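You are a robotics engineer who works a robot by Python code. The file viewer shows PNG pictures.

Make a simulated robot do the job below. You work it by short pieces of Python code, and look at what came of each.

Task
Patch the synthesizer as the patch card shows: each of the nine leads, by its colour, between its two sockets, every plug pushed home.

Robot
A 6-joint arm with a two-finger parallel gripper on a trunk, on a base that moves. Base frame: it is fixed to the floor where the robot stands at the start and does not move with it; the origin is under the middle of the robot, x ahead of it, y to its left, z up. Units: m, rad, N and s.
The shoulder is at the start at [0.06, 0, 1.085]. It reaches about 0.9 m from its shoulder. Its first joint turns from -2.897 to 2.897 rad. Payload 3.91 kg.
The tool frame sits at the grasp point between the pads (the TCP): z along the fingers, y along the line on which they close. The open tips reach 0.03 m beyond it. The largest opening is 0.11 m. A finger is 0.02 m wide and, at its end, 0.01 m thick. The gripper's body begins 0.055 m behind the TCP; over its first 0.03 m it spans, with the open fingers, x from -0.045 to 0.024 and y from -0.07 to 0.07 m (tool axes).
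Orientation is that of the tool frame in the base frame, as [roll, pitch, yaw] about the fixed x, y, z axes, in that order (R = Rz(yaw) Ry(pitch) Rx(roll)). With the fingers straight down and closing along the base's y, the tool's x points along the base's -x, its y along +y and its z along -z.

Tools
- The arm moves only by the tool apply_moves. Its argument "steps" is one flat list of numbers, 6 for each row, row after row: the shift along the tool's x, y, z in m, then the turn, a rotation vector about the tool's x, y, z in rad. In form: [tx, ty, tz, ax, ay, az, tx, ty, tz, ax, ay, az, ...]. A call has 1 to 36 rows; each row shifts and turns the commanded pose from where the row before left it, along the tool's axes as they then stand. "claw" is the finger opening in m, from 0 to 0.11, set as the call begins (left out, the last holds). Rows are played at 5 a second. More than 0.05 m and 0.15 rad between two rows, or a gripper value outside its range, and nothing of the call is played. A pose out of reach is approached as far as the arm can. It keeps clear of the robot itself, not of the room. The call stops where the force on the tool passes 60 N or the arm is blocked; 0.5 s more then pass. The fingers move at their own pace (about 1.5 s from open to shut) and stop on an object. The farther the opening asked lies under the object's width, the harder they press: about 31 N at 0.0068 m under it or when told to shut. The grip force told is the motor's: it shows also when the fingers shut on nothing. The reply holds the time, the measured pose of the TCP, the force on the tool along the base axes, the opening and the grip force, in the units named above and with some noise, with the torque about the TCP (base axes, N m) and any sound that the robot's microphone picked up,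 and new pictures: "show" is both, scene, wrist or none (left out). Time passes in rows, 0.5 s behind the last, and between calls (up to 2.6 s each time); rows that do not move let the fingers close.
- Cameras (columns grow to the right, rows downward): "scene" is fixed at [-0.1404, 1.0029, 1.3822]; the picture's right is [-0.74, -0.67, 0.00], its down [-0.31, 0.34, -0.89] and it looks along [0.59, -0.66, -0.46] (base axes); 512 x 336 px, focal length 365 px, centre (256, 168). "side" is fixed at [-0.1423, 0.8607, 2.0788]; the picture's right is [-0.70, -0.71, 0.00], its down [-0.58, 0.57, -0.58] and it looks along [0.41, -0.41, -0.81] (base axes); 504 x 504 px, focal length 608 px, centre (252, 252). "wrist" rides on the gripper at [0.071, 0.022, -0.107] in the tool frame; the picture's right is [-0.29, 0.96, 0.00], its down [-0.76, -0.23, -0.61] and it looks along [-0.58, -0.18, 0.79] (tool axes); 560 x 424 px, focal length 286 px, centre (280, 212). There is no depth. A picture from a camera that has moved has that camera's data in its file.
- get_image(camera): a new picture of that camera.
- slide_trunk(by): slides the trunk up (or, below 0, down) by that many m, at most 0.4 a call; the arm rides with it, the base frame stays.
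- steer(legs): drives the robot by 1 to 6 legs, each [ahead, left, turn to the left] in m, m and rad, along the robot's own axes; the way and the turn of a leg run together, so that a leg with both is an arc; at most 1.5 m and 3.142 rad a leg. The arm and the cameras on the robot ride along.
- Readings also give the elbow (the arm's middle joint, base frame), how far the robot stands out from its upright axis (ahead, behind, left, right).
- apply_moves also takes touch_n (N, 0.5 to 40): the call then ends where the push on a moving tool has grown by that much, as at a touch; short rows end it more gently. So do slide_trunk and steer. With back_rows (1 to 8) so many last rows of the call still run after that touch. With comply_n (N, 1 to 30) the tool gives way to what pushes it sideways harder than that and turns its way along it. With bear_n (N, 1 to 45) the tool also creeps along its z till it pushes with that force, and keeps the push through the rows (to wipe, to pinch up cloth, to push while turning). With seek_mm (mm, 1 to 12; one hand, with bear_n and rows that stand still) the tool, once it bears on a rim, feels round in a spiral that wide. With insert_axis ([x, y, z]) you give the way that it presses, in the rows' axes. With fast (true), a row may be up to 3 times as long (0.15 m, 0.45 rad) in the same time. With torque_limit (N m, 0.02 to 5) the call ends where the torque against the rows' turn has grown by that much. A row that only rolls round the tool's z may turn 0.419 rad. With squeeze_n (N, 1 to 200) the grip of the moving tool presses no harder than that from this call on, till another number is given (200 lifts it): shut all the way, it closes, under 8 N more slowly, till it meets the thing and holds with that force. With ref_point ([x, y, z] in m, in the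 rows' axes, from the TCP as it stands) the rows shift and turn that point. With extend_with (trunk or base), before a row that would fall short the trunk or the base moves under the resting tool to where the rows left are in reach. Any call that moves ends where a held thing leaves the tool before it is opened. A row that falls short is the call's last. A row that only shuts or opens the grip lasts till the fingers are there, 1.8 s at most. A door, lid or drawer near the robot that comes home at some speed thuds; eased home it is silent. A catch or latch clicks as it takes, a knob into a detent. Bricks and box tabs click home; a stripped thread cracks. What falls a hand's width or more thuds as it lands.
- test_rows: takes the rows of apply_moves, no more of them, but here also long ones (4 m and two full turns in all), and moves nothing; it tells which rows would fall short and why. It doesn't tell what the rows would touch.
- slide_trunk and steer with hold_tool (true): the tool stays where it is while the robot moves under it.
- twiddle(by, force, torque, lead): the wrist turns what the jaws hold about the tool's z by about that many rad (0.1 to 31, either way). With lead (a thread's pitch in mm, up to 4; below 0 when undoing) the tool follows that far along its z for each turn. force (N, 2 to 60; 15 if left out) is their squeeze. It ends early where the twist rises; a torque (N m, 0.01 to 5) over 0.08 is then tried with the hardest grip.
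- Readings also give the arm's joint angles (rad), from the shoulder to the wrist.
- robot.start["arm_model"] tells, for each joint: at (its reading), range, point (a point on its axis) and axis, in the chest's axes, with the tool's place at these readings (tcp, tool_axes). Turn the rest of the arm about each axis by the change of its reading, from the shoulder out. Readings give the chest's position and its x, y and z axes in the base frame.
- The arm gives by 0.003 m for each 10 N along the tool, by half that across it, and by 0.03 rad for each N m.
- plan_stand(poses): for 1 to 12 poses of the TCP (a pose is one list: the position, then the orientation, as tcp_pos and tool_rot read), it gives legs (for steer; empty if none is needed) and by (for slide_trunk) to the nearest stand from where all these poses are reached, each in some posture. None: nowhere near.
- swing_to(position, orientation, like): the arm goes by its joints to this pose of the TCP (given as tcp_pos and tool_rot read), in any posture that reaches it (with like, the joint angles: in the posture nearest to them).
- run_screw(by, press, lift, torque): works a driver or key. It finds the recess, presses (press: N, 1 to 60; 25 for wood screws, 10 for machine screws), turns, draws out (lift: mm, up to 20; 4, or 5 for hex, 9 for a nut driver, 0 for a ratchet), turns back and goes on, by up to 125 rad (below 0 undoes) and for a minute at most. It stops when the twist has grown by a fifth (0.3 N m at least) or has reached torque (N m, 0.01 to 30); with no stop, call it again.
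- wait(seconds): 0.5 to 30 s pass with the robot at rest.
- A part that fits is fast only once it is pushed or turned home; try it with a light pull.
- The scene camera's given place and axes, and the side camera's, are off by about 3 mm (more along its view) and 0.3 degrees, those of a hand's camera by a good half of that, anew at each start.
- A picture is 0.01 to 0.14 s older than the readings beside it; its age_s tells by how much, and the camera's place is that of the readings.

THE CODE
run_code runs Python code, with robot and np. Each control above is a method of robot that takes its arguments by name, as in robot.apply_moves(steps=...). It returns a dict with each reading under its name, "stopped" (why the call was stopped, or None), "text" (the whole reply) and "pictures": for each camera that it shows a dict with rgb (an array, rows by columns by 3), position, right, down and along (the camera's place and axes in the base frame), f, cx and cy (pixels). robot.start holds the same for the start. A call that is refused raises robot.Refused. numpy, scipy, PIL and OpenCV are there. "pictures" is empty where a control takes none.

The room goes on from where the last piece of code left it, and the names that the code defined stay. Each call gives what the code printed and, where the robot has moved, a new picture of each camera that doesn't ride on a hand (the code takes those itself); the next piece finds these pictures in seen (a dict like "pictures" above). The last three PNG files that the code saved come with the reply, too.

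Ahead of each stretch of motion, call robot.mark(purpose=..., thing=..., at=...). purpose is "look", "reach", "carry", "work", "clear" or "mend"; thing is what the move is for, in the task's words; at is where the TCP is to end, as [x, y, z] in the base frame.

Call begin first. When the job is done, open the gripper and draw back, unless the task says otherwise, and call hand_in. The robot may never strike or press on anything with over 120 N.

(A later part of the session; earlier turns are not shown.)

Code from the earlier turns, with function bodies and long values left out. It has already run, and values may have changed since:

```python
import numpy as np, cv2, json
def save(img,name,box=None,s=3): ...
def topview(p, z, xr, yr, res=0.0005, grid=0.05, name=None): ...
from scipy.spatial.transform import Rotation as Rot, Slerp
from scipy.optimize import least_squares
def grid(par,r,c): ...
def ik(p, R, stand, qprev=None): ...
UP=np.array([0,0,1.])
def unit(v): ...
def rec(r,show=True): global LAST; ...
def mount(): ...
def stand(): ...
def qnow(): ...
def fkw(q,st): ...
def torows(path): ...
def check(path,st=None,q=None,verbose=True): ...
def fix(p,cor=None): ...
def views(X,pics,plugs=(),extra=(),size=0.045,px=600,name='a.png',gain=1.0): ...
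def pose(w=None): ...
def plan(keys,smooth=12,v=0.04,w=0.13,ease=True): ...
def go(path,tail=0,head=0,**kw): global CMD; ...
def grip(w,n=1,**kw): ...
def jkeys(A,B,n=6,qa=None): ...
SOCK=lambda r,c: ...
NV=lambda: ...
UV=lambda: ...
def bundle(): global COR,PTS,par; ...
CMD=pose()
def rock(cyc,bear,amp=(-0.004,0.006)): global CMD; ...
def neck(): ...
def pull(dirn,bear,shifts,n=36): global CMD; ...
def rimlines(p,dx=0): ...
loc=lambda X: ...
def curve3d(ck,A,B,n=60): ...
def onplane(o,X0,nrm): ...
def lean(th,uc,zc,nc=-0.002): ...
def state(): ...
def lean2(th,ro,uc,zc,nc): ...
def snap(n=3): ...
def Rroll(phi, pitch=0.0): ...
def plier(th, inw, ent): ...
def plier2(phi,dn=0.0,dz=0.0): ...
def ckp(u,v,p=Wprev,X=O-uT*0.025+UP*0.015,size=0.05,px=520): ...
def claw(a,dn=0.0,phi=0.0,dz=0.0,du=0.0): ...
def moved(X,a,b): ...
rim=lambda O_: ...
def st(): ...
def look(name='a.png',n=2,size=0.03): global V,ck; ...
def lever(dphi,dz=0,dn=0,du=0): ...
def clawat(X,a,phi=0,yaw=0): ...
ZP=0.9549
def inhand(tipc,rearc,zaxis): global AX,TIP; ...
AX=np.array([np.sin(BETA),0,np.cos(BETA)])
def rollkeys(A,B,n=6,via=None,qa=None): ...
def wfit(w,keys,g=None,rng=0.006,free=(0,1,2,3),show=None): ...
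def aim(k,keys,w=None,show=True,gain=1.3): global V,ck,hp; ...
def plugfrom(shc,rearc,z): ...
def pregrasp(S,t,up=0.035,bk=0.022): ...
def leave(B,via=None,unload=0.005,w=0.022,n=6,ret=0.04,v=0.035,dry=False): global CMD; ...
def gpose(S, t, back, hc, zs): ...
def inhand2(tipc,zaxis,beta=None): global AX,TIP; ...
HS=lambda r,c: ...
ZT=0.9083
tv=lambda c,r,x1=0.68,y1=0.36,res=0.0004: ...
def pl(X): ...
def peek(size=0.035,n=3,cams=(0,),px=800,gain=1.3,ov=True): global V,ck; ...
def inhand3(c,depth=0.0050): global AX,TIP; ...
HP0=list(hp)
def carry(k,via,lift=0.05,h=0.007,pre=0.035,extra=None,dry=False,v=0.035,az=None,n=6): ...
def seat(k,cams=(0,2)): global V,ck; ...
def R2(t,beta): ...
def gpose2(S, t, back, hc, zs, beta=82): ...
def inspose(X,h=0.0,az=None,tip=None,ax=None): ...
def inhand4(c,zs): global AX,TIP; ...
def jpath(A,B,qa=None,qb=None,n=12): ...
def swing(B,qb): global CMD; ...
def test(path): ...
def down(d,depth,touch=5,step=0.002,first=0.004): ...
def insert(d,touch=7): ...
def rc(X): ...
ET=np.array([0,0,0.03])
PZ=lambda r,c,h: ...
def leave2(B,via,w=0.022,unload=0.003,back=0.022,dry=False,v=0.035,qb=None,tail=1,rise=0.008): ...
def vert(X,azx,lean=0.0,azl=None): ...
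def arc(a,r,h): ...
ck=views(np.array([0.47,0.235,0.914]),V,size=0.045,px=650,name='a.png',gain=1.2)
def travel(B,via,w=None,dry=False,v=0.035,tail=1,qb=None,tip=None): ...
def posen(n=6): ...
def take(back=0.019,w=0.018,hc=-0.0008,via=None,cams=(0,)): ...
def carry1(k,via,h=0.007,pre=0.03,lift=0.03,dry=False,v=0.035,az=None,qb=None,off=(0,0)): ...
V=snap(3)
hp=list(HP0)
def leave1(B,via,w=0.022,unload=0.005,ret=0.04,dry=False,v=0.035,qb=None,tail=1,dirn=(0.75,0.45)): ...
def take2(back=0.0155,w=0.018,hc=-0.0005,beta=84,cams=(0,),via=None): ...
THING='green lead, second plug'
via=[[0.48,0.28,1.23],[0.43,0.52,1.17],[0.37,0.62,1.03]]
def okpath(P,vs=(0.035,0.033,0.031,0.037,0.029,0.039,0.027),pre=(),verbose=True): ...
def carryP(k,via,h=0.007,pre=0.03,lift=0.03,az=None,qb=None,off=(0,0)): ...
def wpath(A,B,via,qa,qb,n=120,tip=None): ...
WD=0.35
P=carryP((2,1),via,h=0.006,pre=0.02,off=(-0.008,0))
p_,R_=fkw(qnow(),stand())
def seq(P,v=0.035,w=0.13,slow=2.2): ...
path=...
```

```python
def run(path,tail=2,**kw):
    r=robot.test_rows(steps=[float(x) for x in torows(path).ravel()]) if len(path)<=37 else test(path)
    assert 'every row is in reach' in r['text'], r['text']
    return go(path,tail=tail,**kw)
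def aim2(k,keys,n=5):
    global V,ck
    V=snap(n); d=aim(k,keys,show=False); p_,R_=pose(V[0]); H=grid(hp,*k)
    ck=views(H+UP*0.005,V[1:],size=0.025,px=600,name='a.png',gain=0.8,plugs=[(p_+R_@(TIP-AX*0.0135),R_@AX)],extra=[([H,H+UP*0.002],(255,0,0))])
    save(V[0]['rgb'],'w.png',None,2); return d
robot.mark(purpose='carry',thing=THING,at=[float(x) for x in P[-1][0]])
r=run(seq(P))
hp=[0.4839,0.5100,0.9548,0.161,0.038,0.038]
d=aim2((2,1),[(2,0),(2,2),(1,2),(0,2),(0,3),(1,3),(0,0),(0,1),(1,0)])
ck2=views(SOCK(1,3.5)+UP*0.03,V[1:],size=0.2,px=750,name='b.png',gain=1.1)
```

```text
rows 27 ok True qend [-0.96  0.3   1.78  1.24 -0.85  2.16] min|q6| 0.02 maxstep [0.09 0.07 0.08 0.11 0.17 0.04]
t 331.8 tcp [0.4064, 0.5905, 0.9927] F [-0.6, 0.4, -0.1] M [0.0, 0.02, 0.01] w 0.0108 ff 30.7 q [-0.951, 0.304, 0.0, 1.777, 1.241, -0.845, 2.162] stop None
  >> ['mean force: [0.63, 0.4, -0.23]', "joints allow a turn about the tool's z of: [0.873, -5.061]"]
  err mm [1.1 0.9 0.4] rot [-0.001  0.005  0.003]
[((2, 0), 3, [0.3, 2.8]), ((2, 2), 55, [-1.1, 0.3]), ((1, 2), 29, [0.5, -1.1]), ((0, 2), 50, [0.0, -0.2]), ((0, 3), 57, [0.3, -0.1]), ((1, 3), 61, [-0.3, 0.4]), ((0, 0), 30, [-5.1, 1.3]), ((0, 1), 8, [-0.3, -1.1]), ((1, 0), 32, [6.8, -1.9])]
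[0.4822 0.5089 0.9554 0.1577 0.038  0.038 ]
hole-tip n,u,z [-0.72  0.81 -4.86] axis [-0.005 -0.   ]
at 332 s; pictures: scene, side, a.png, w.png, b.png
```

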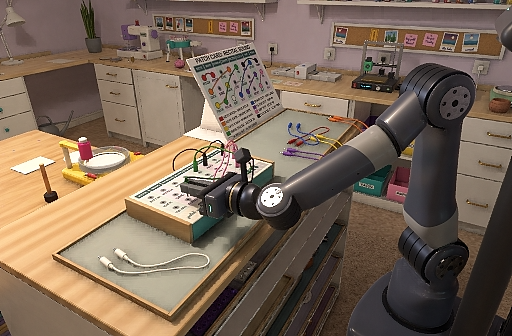

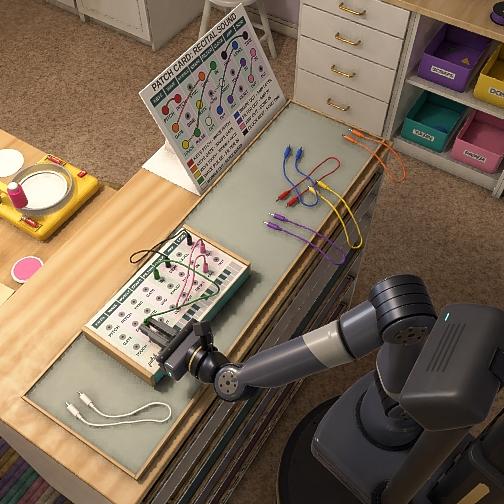

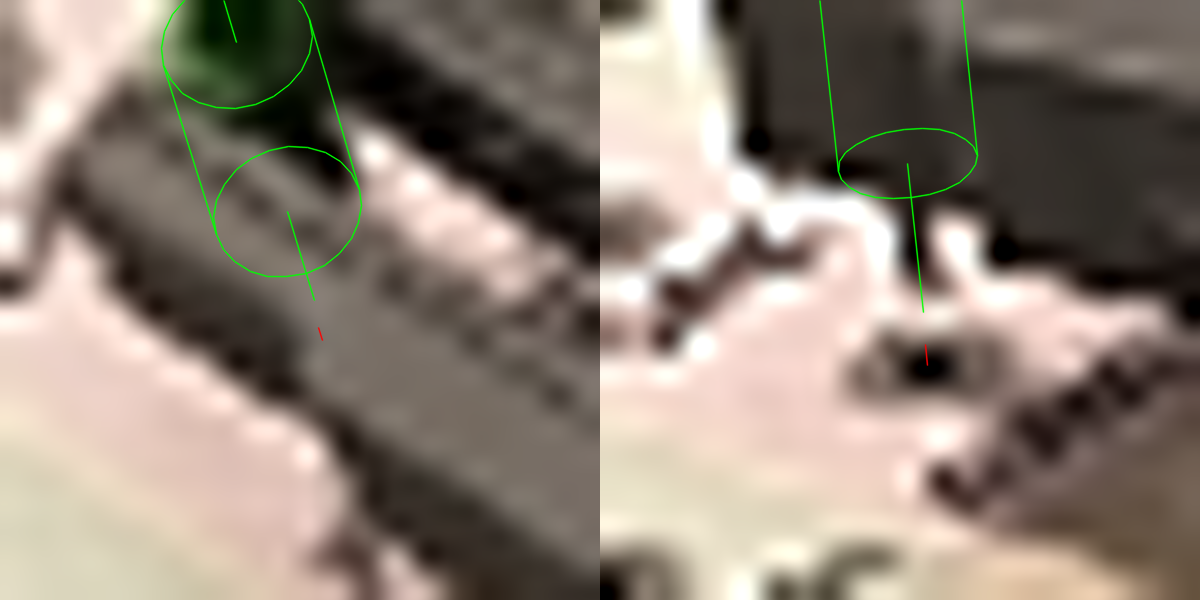

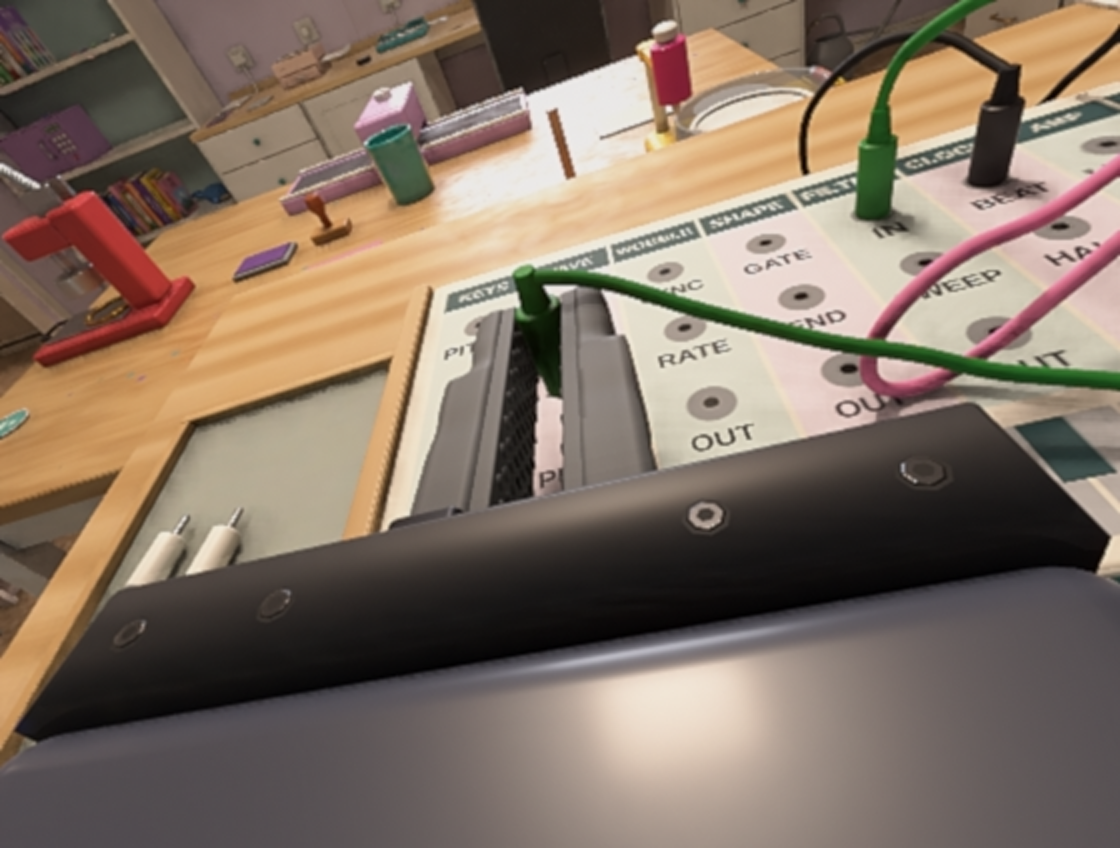

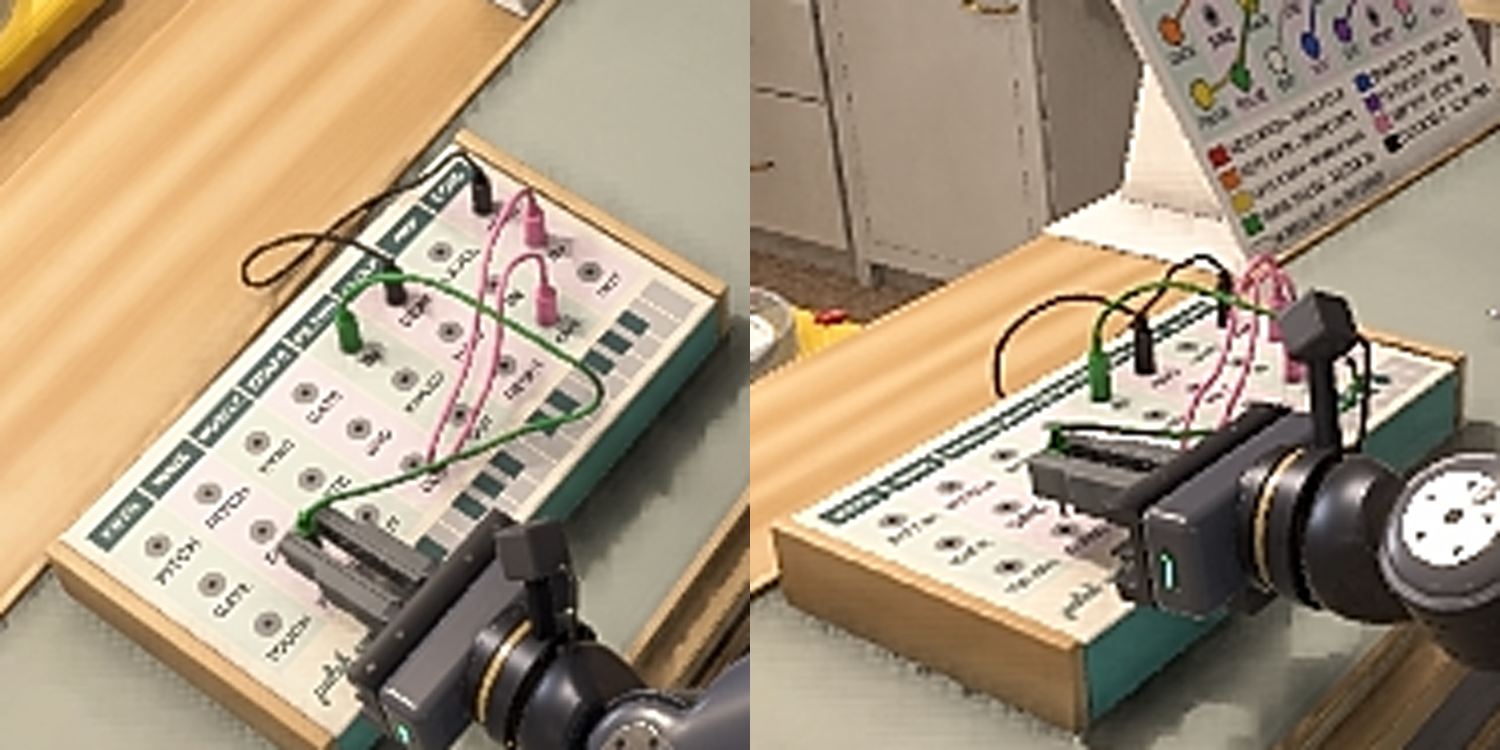

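```python
d=aim((2,1),[(2,2),(0,2),(0,3),(1,3)],show=False)
robot.mark(purpose='work',thing='green lead, second plug into WAVE PULSE',at=[float(x) for x in CMD[0]+d-UP*0.014])
r,ok=insert(d); print(ok)
seat((2,1),cams=(0,2))
ck2=views(SOCK(1,3.5)+UP*0.03,V[1:],size=0.2,px=750,name='b.png',gain=1.1)
a=topview(fix(V[1]),ZT+0.005,(0.28,0.68),(-0.26,0.36),res=0.0005,name='c.png')
```

```text
[((2, 2), 56, [0.1, 0.0]), ((0, 2), 50, [0.0, -0.0]), ((0, 3), 57, [0.0, -0.1]), ((1, 3), 62, [-0.1, 0.1])]
[0.4831 0.5087 0.955  0.1669 0.038  0.038 ]
hole-tip n,u,z [-0.69  0.11 -5.22] axis [-0.005 -0.   ]
rows 7 ok True qend [-0.96  0.32  1.8   1.21 -0.87  2.21] min|q6| 0.84 maxstep [0.01 0.   0.01 0.01 0.01 0.01]
t 333.7 tcp [0.4057, 0.5923, 0.9842] F [1.5, -1.0, 0.4] M [-0.01, -0.05, 0.0] w 0.0108 ff 31.0 q [-0.955, 0.318, 0.0, 1.789, 1.22, -0.857, 2.194] stop stopped in row 7: the force on the tool changed by as much as was asked; the commanded pose now lies on the row's line, as far along as the tool got
  >> ["joints allow a turn about the tool's z of: [0.698, -5.061]", "stopped in row 7: the force on the tool changed by as much as was asked; the commanded pose now lies on the row's line, as far along as the tool got"]
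  err mm [1.1 1.4 5.3] rot [-0.001  0.002  0.003]
depth 3.0
False
at 334 s; pictures: scene, side, a.png, b.png, c.png
```

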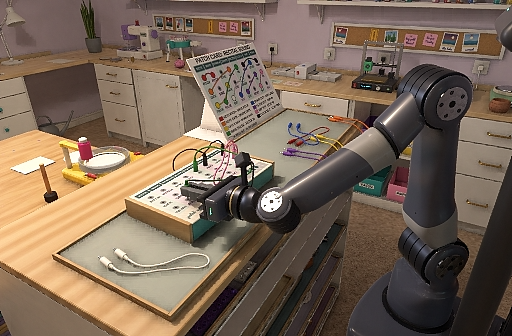

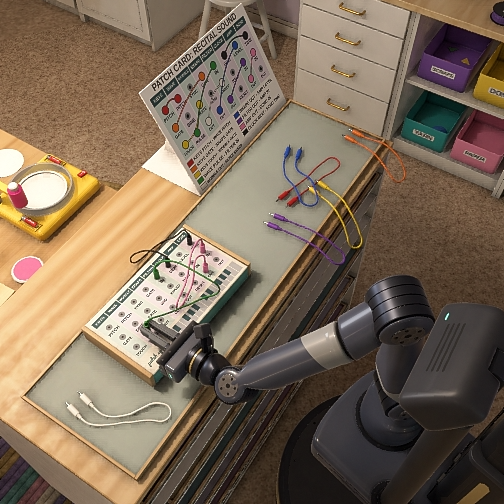

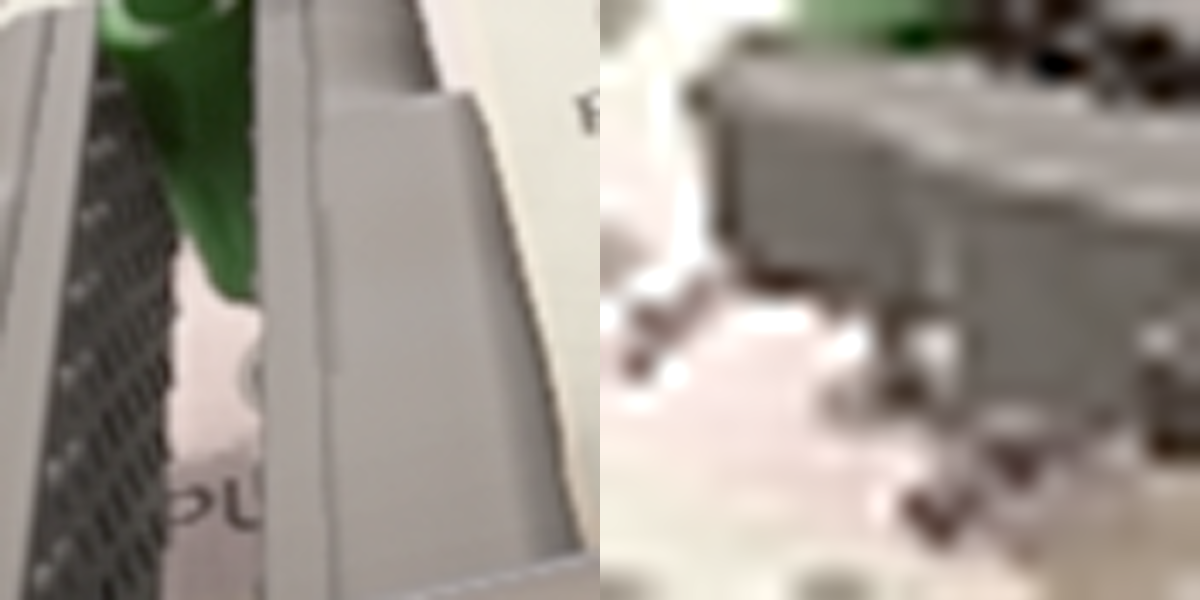

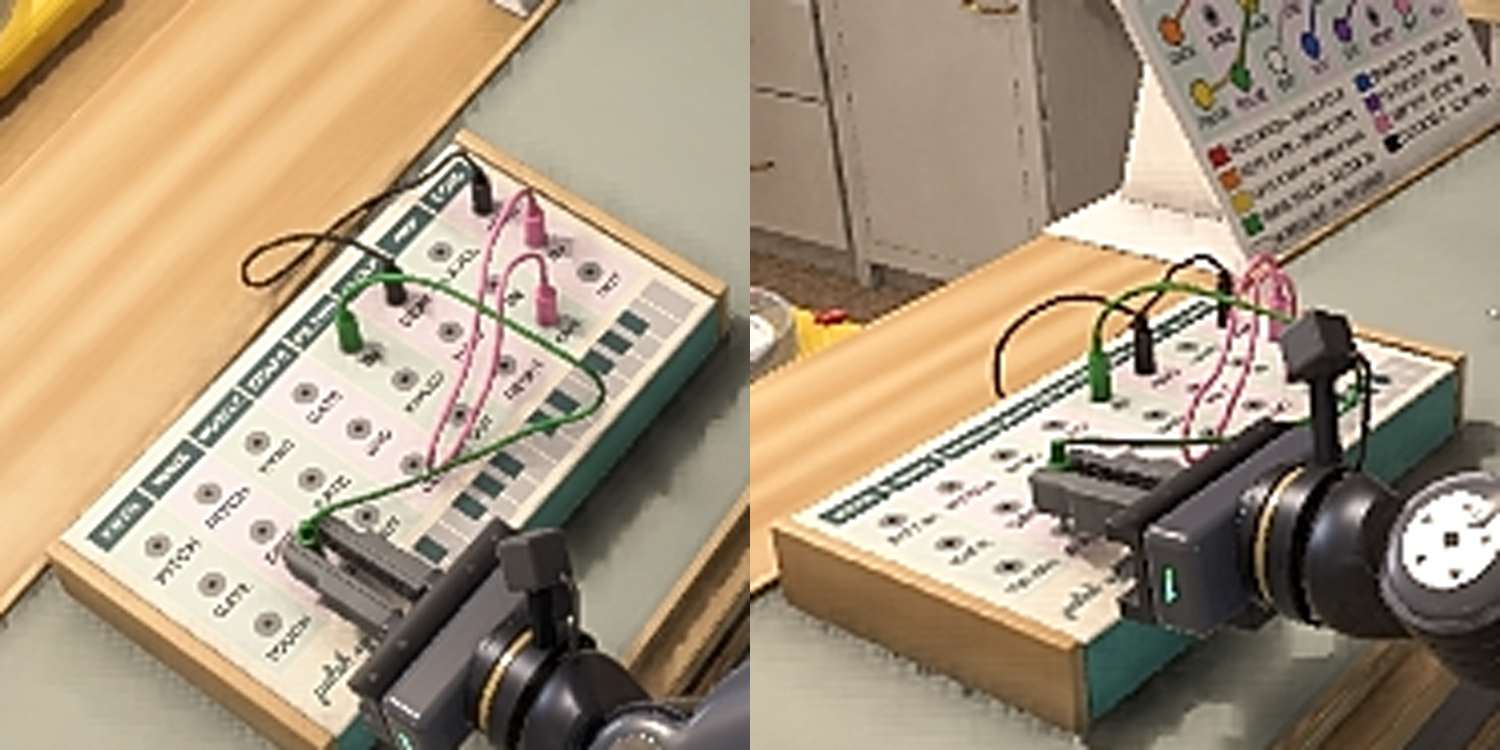

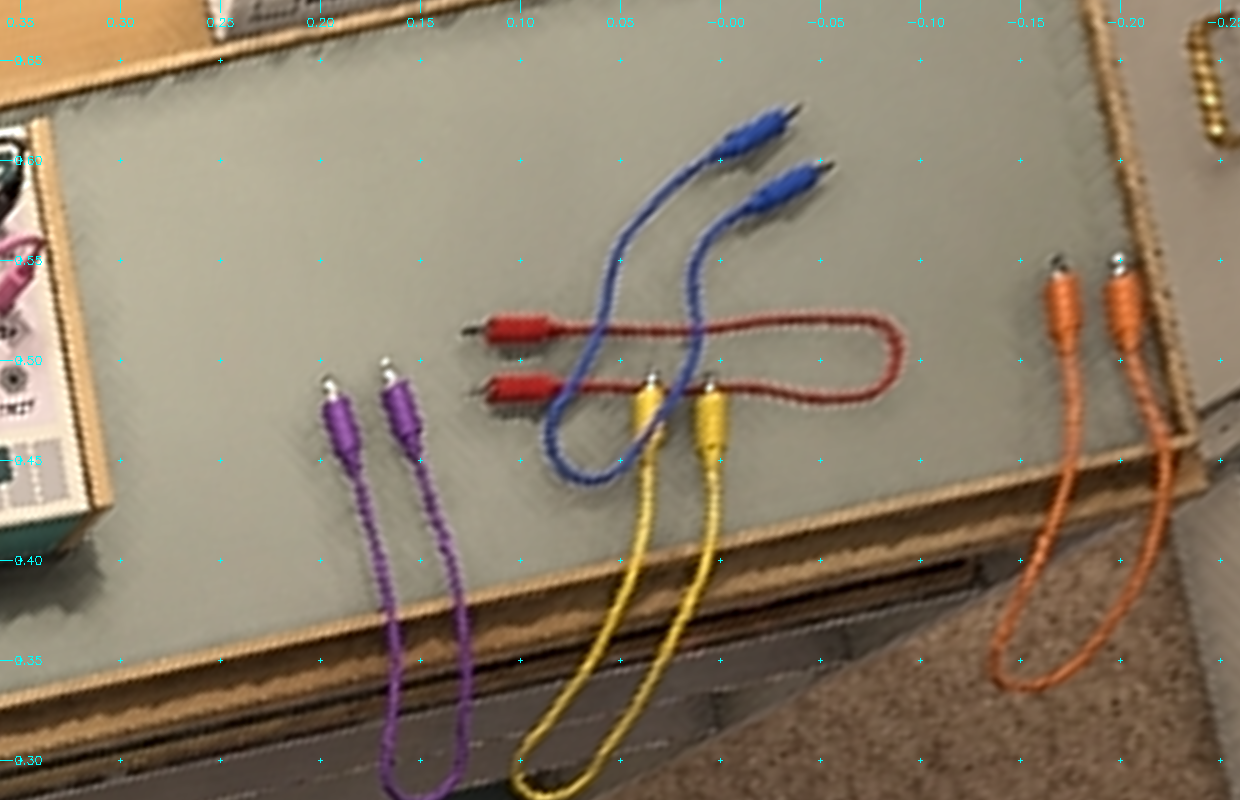

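```python
def pushon(got,F,touch=17,k=0.0003):
    z0=pose()[0][2]; F=np.array(F)*[1,1,0]
    p1,R0=CMD; left=0.0145-got+0.0055
    n=int(np.ceil(left/0.002)); path=[CMD]+[(p1+F*k-UP*left*(i+1)/n,R0) for i in range(n)]
    r=go(path,tail=0,touch_n=touch); print('depth %.1f'%((z0-pose()[0][2]+got)*1000))
    return r,'snap' in r['text']
def insert(d,touch=8):
    z0=pose()[0][2]; h=-d[2]
    r=down(d,0.008,touch=touch)
    got=z0-pose()[0][2]-h; print('depth %.1f'%(got*1000))
    if got<0.0025 : return r,False
    F=np.array(r['contact_force'])*[1,1,0]
    return pushon(got,F*(np.linalg.norm(F)>1.5),k=0.00025)
r,ok=pushon(0.003,[1.5,-1.2,0]); print(ok)
seat((2,1),cams=(0,2))
ck2=views(SOCK(1,3.5)+UP*0.03,V[1:],size=0.2,px=750,name='b.png',gain=1.1)
```

```text
rows 9 ok True qend [-0.95  0.34  1.81  1.18 -0.87  2.25] min|q6| 0.86 maxstep [0.   0.   0.   0.   0.   0.01]
t 335.8 tcp [0.4059, 0.5922, 0.9713] F [1.5, -0.4, 8.4] M [0.0, -0.22, -0.01] w 0.0108 ff 31.2 q [-0.953, 0.344, 0.0, 1.81, 1.171, -0.88, 2.262] stop None
  >> ["joints allow a turn about the tool's z of: [0.698, -5.236]", 'heard: snap']
  err mm [-0.8  0.4  3.9] rot [ 0.006 -0.008  0.001]
depth 16.1
True
at 336 s; pictures: scene, side, a.png, b.png
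```

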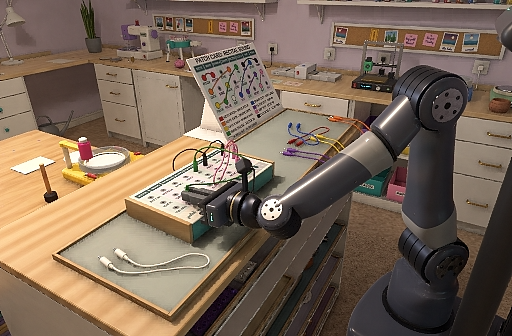

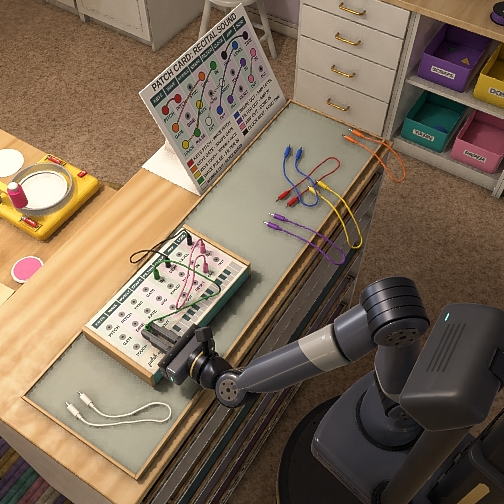

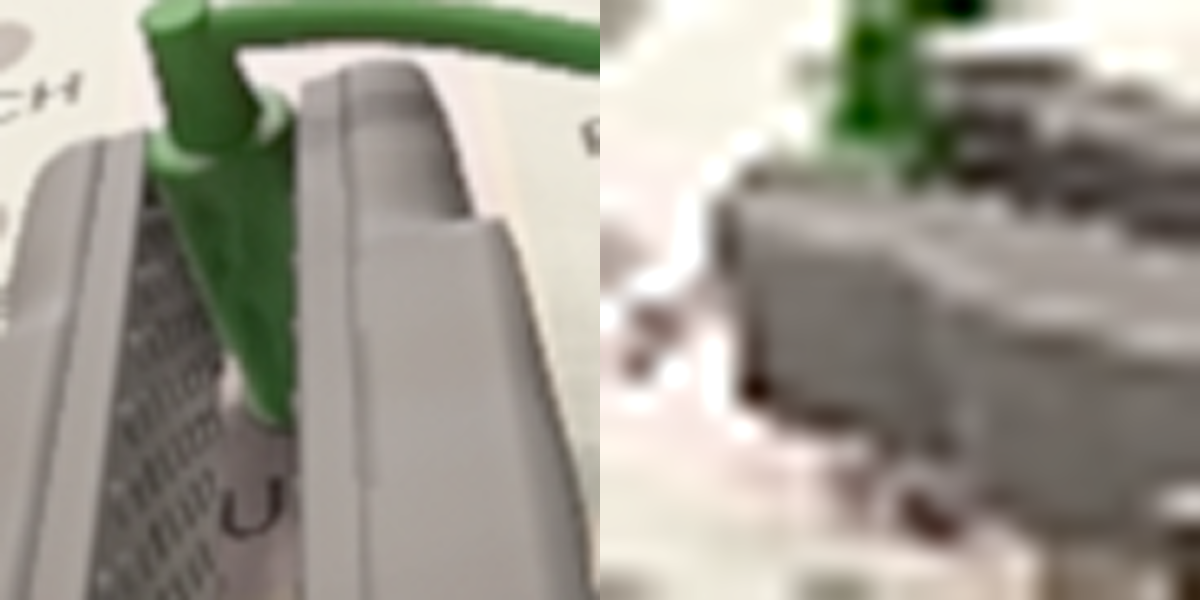

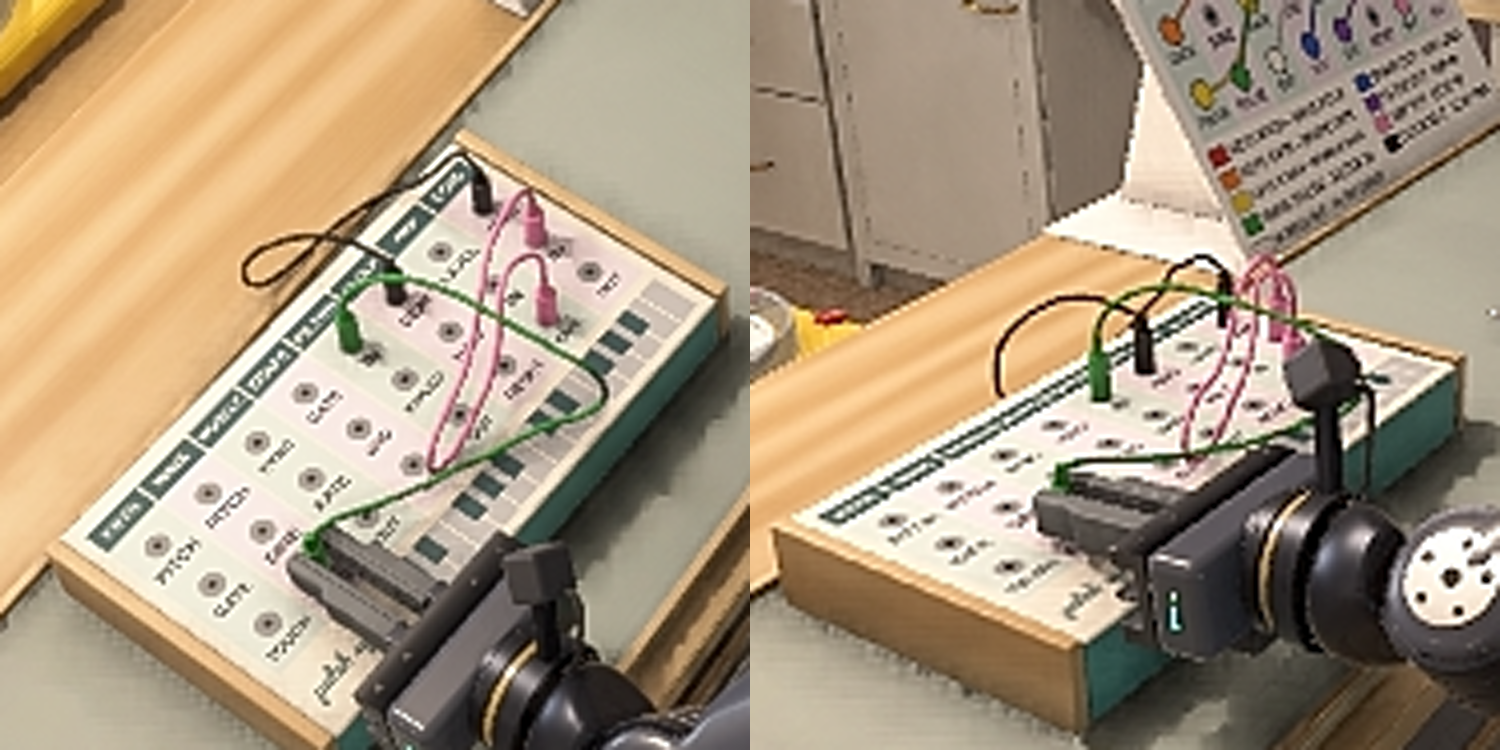

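```python
tv5=lambda c,r:tv(c,r,res=0.0005)
ZS=ZT; S=tv5(785,120); t=unit(S-tv5(735,143)); print(S,np.degrees(np.arctan2(t[1],t[0])))
S=S-t*0.002
B=gpose(S,t,0.034,0.026,ZS); print(np.round(ik(*B,stand()),2))
def leaveP2(B,via,unload=0.003,back=0.045,rise=0.006,qb=None):
    p0,R0=CMD; p1=p0+UP*unload; hz=unit(R0[:,2]*[1,1,0])
    A=(p1-hz*back+UP*rise,R0); st_=stand(); qa=ik(*A,st_,qnow())
    if qb is None: qb=min(ik(*B,st_),key=lambda q:np.abs(q-qa).sum())
    P=[(p1+(A[0]-p1)*f,R0) for f in np.linspace(0,1,8)[:-1]]+wpath(A,B,via,qa,qb,tip=ET)
    return [CMD,(p0+UP*unload*0.55,R0),(p1,R0)]+seq(P)
def show(path,X=None):
    X=ET if X is None else X
    Q=check(path)
    if Q is not None: print(np.round(Q[::2,[1,3,4,5]],2).T)
    print([rc(p+R@X).tolist() for p,R in path[::2]])
    low=lambda p,R:min((p+R@np.array(v))[2] for v in[(-.045,.015,-.055),(-.045,-.015,-.055),(-.02,.07,-.055),(-.02,-.07,-.055),(.024,.07,-.055),(.024,-.07,-.055),(.087,.022,-.107)])
    print('body low',[int((low(p,R)-ZP)*1000) for p,R in path[::2]]); test(path)
path=leaveP2(B,[[0.37,0.56,1.12],[0.50,0.35,1.14],[0.58,0.05,1.05]]); show(path)
```

```text
[ 0.62   -0.0325  0.9135] -65.29756977222858
[[ 0.19  0.7   0.96 -0.84  1.03 -1.91]
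 [ 0.19  0.7   0.96  2.3  -1.03  1.23]]
rows 26 ok True qend [ 0.19  0.7   0.96  2.3  -1.03  1.23] min|q6| 0.87 maxstep [0.08 0.07 0.07 0.07 0.05 0.06]
[[ 0.34  0.34  0.31  0.18  0.08  0.03  0.04  0.08  0.15  0.24  0.35  0.48  0.61  0.7 ]
 [ 1.17  1.19  1.21  1.34  1.47  1.58  1.68  1.77  1.85  1.94  2.02  2.11  2.22  2.3 ]
 [-0.88 -0.87 -0.9  -0.95 -0.97 -0.97 -0.98 -0.99 -1.   -1.   -1.01 -1.02 -1.03 -1.03]
 [ 2.26  2.24  2.23  2.14  2.01  1.91  1.81  1.73  1.65  1.57  1.49  1.41  1.31  1.23]]
[[1.9, 1.0, 10.0], [1.9, 1.0, 13.0], [2.3, 1.0, 15.2], [3.2, 1.4, 58.2], [3.0, 2.8, 106.5], [2.6, 4.5, 130.1], [2.1, 6.4, 137.9], [1.7, 8.2, 135.6], [1.3, 10.1, 125.8], [1.0, 11.8, 109.9], [0.6, 13.6, 87.9], [0.3, 15.2, 58.8], [0.1, 16.7, 19.4], [-0.1, 17.4, -12.7]]
body low [-25, -22, -20, 20, 68, 94, 106, 109, 105, 96, 81, 59, 29, 4]
every row is in reach
at 336 s; pictures: scene, side
```

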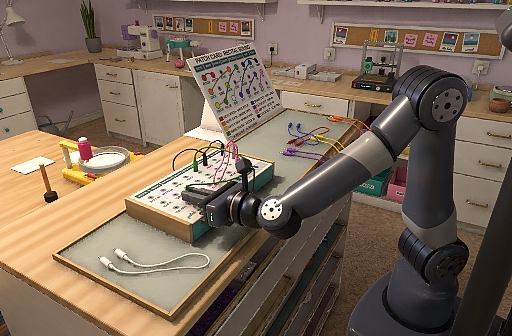

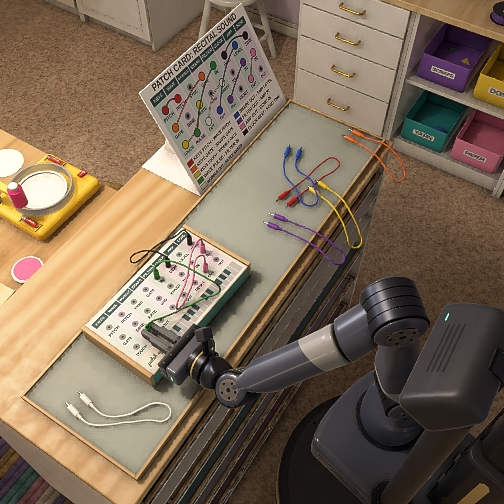

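```python
THING='blue lead, first plug'
robot.mark(purpose='reach',thing=THING,at=[float(x) for x in gpose(S,t,0.019,0.0005,ZS)[0]])
r=run(path,tail=1,claw=0.022)
peek(cams=(0,))
save(V[0]['rgb'],'w.png',None,2)
ck2=views(SOCK(1,3.5)+UP*0.03,V[1:],size=0.16,px=800,name='b.png',gain=1.1)
```

```text
rows 26 ok True qend [ 0.19  0.7   0.96  2.3  -1.03  1.23] min|q6| 0.87 maxstep [0.08 0.07 0.07 0.07 0.05 0.06]
t 342.2 tcp [0.5922, 0.0153, 0.9564] F [0.5, -0.5, 1.0] M [-0.02, -0.02, -0.01] w 0.0212 ff 0.0 q [0.194, 0.686, 0.0, 0.995, 2.286, -1.025, 1.25] stop None
  >> ["joints allow a turn about the tool's z of: [1.745, -4.189]"]
  err mm [-4.7 -1.1 -1.7] rot [-0.005  0.003 -0.004]
corner [-34.9  -5.   24.4]
at 342 s; pictures: scene, side, a.png, w.png, b.png
```

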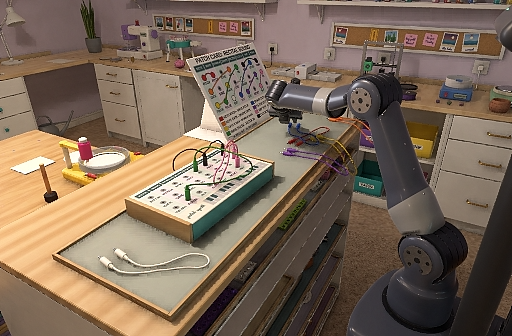

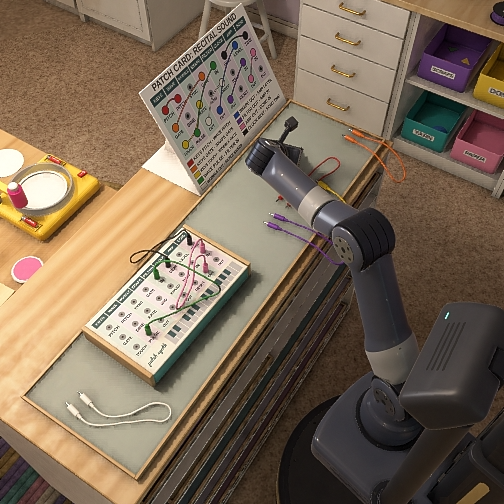

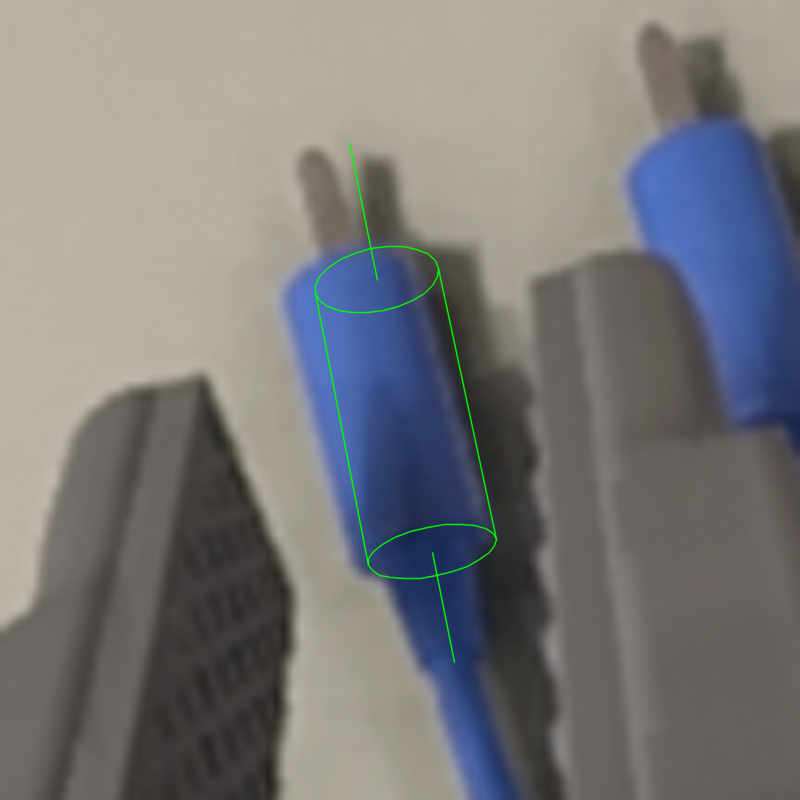

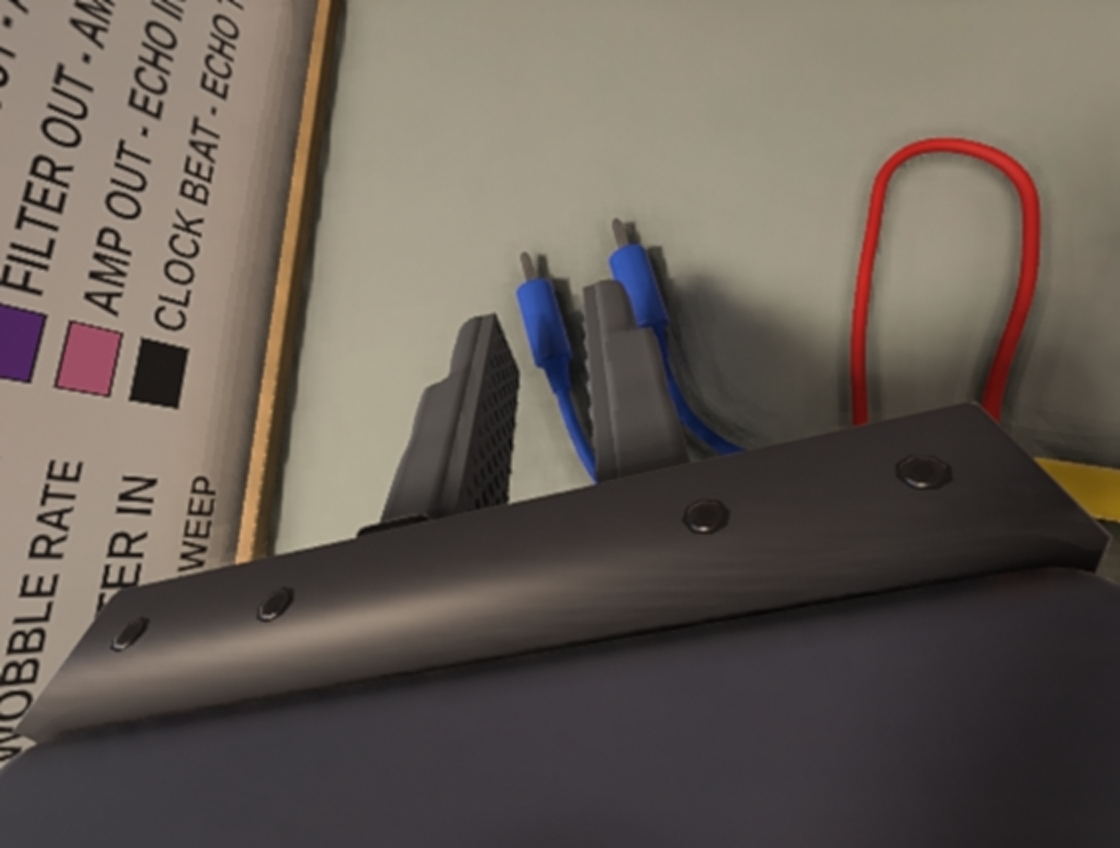

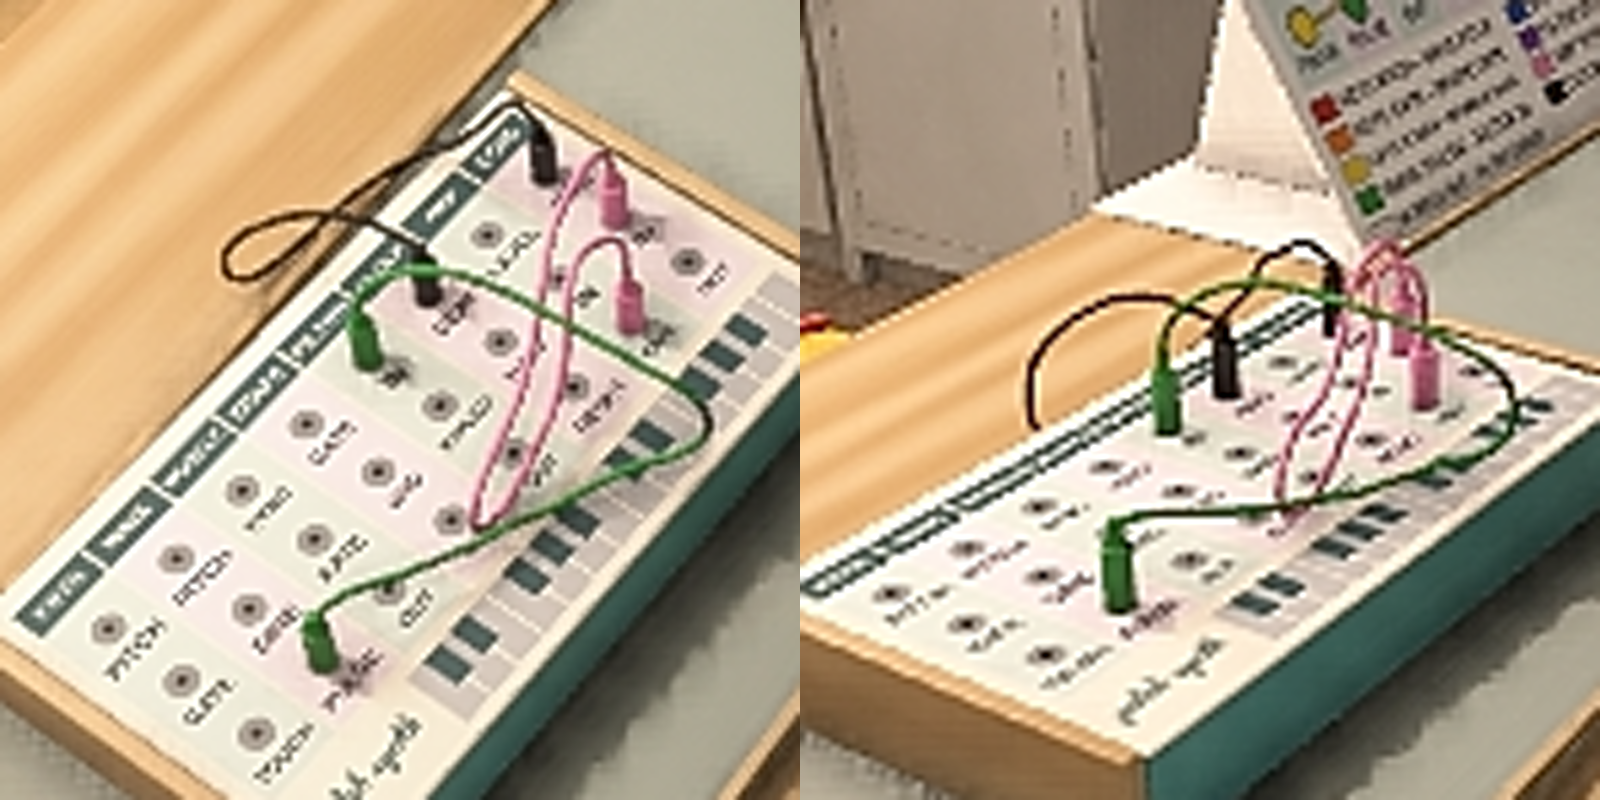

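```python
S,t=plugfrom(ck(347,280),ck(420,555),ZT+0.0052)
def take(back=0.019,w=0.018,hc=-0.0008,via=None,cams=(0,),kc=0.7):
    e=pose(V[0])[0]-CMD[0]; print('offset',np.round(e*1000,1)); e=e*[kc,kc,0.7]
    keys=via if via is not None else [gpose(S,t,back+0.008,0.013,ZS)]
    keys=[(p-e+R[:,1]*0.0008,R) for p,R in keys+[gpose(S,t,back,hc,ZS)]]
    r=go(plan(keys,smooth=1.5,v=0.008),tail=0,claw=w)
    r=grip(0.0,1)
    peek(ov=False,cams=cams)
take(w=0.021,kc=0.6)
```

```text
S [ 0.6219 -0.0304  0.9135] az -62.0 len 26.9
offset [-4.7 -1.1 -1.7]
rows 6 ok True qend [ 0.22  0.72  1.    2.3  -0.93  1.22] min|q6| 0.93 maxstep [0.01 0.01 0.02 0.01 0.04 0.02]
t 343.8 tcp [0.6044, 0.0015, 0.9343] F [-0.5, -0.5, 3.9] M [-0.04, -0.01, 0.0] w 0.0212 ff 0.0 q [0.225, 0.721, 0.0, 1.005, 2.292, -0.925, 1.225] stop None
  >> ["joints allow a turn about the tool's z of: [1.745, -4.189]"]
  err mm [-0.9 -0.9 -0.7] rot [-0.    -0.001 -0.004]
t 344.3 tcp [0.6047, 0.001, 0.9344] F [0.0, -0.4, 4.5] M [-0.06, -0.03, 0.02] w 0.0106 ff 31.0 q [0.227, 0.723, 0.0, 1.0, 2.302, -0.929, 1.213] stop None
  >> ['mean force: [0.24, -0.05, 4.0]', "joints allow a turn about the tool's z of: [1.745, -4.189]"]
corner [-17.3   0.5  -0.1]
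at 344 s; pictures: scene, side, a.png
```

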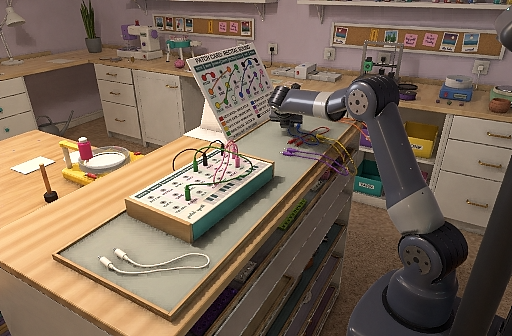

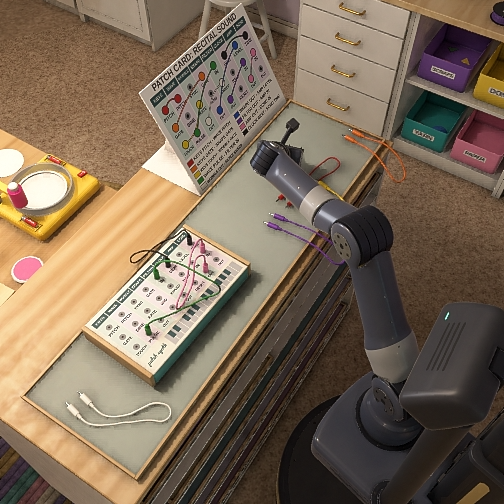

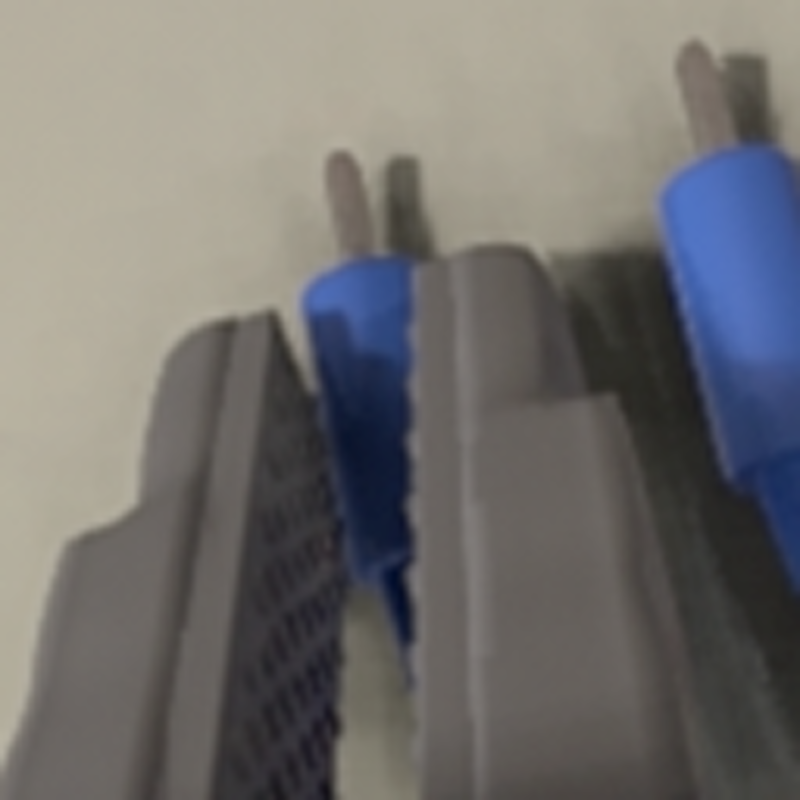

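```python
inhand3(ck(339,149),depth=0.0052)
E=inspose(grid(HP0,0,6),0.037); qb=[q for q in ik(*E,stand()) if q[4]>0][0]; print(np.round(qb,2))
P=carryP((0,6),[[0.58,-0.03,1.20],[0.56,0.20,1.20],[0.55,0.42,1.08]],qb=qb,off=(0.006,0))
path=seq(P); show(path,TIP)
```

```text
TIP [13.3 -0.8 51.3] beyond low corner 18.8
[-0.32  0.29  1.2  -0.12  0.99  0.2 ]
rows 43 ok True qend [-0.32  0.3   1.29 -0.13  0.9   0.21] min|q6| 0.02 maxstep [0.04 0.05 0.06 0.09 0.07 0.05]
[[ 0.72  0.67  0.57  0.48  0.39  0.32  0.25  0.2   0.14  0.08  0.05  0.03  0.02  0.03  0.05  0.07  0.1   0.14  0.18  0.23  0.28  0.3 ]
 [ 2.3   2.28  2.1   1.93  1.75  1.58  1.41  1.26  1.15  1.12  1.12  1.12  1.11  1.07  0.95  0.81  0.65  0.49  0.33  0.16 -0.01 -0.13]
 [-0.93 -0.95 -0.85 -0.76 -0.66 -0.57 -0.47 -0.38 -0.27 -0.15 -0.04  0.07  0.18  0.3   0.4   0.49  0.57  0.66  0.75  0.84  0.93  0.94]
 [ 1.21  1.12  1.05  0.99  0.92  0.85  0.79  0.73  0.69  0.68  0.68  0.68  0.67  0.66  0.61  0.56  0.5   0.43  0.37  0.31  0.24  0.21]]
[[-0.5, 18.4, -41.0], [-0.5, 18.4, 4.5], [-0.3, 18.1, 49.1], [-0.1, 17.8, 86.4], [0.0, 17.3, 117.1], [0.1, 16.7, 141.4], [0.2, 16.1, 159.8], [0.2, 15.4, 173.4], [0.2, 14.5, 184.0], [0.2, 13.3, 189.1], [0.2, 12.3, 187.7], [0.1, 11.4, 182.3], [0.1, 10.4, 172.5], [-0.0, 9.4, 157.9], [-0.1, 8.6, 143.5], [-0.1, 8.0, 129.7], [-0.1, 7.4, 114.7], [-0.2, 6.9, 98.6], [-0.2, 6.5, 81.7], [-0.2, 6.2, 64.4], [-0.2, 6.1, 47.1], [-0.1, 6.0, 17.9]]
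body low [-21, 17, 43, 65, 75, 83, 91, 99, 110, 118, 119, 118, 113, 106, 104, 100, 98, 98, 101, 105, 110, 95]
every row is in reach
at 344 s; pictures: scene, side
```

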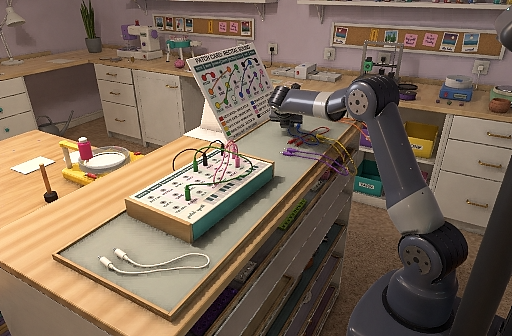

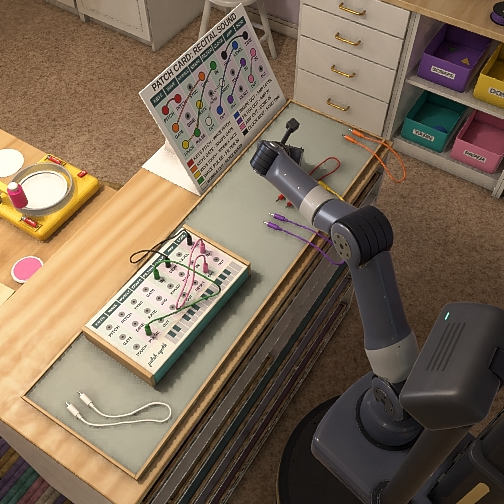

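```python
P=carryP((0,6),[[0.58,-0.03,1.20],[0.56,0.22,1.18],[0.535,0.435,1.12]],qb=qb,h=0.008)
path=seq(P,w=0.147,slow=1.7); print(len(path))
robot.mark(purpose='carry',thing=THING,at=[float(x) for x in P[-1][0]])
r=run(path,tail=0 if len(path)>35 else 2)
V=snap(3)
save(V[0]['rgb'],'w.png',None,2)
hp=list(HP0)
d=aim((0,6),[(0,6),(1,6),(1,5),(1,4),(0,3)])
ck2=views(np.array([0.52,0.25,0.94]),V[1:],size=0.22,px=750,name='b.png',gain=1.1)
```

```text
37
Traceback (most recent call last):
  File "code153", line 5, in <module>
    r=run(path,tail=0 if len(path)>35 else 2)
  File "code146", line 4, in run
    assert 'every row is in reach' in r['text'], r['text']
           ^^^^^^^^^^^^^^^^^^^^^^^^^^^^^^^^^^^^
AssertionError: would fall short: row 18 (row 18: the arm can't take that pose from this posture; short by 0.009 m and 0.035 rad; another posture of the arm reaches the last pose; with extend_with the robot looks for a place from which the rows are in reach)
at 344 s; pictures: scene, side
```

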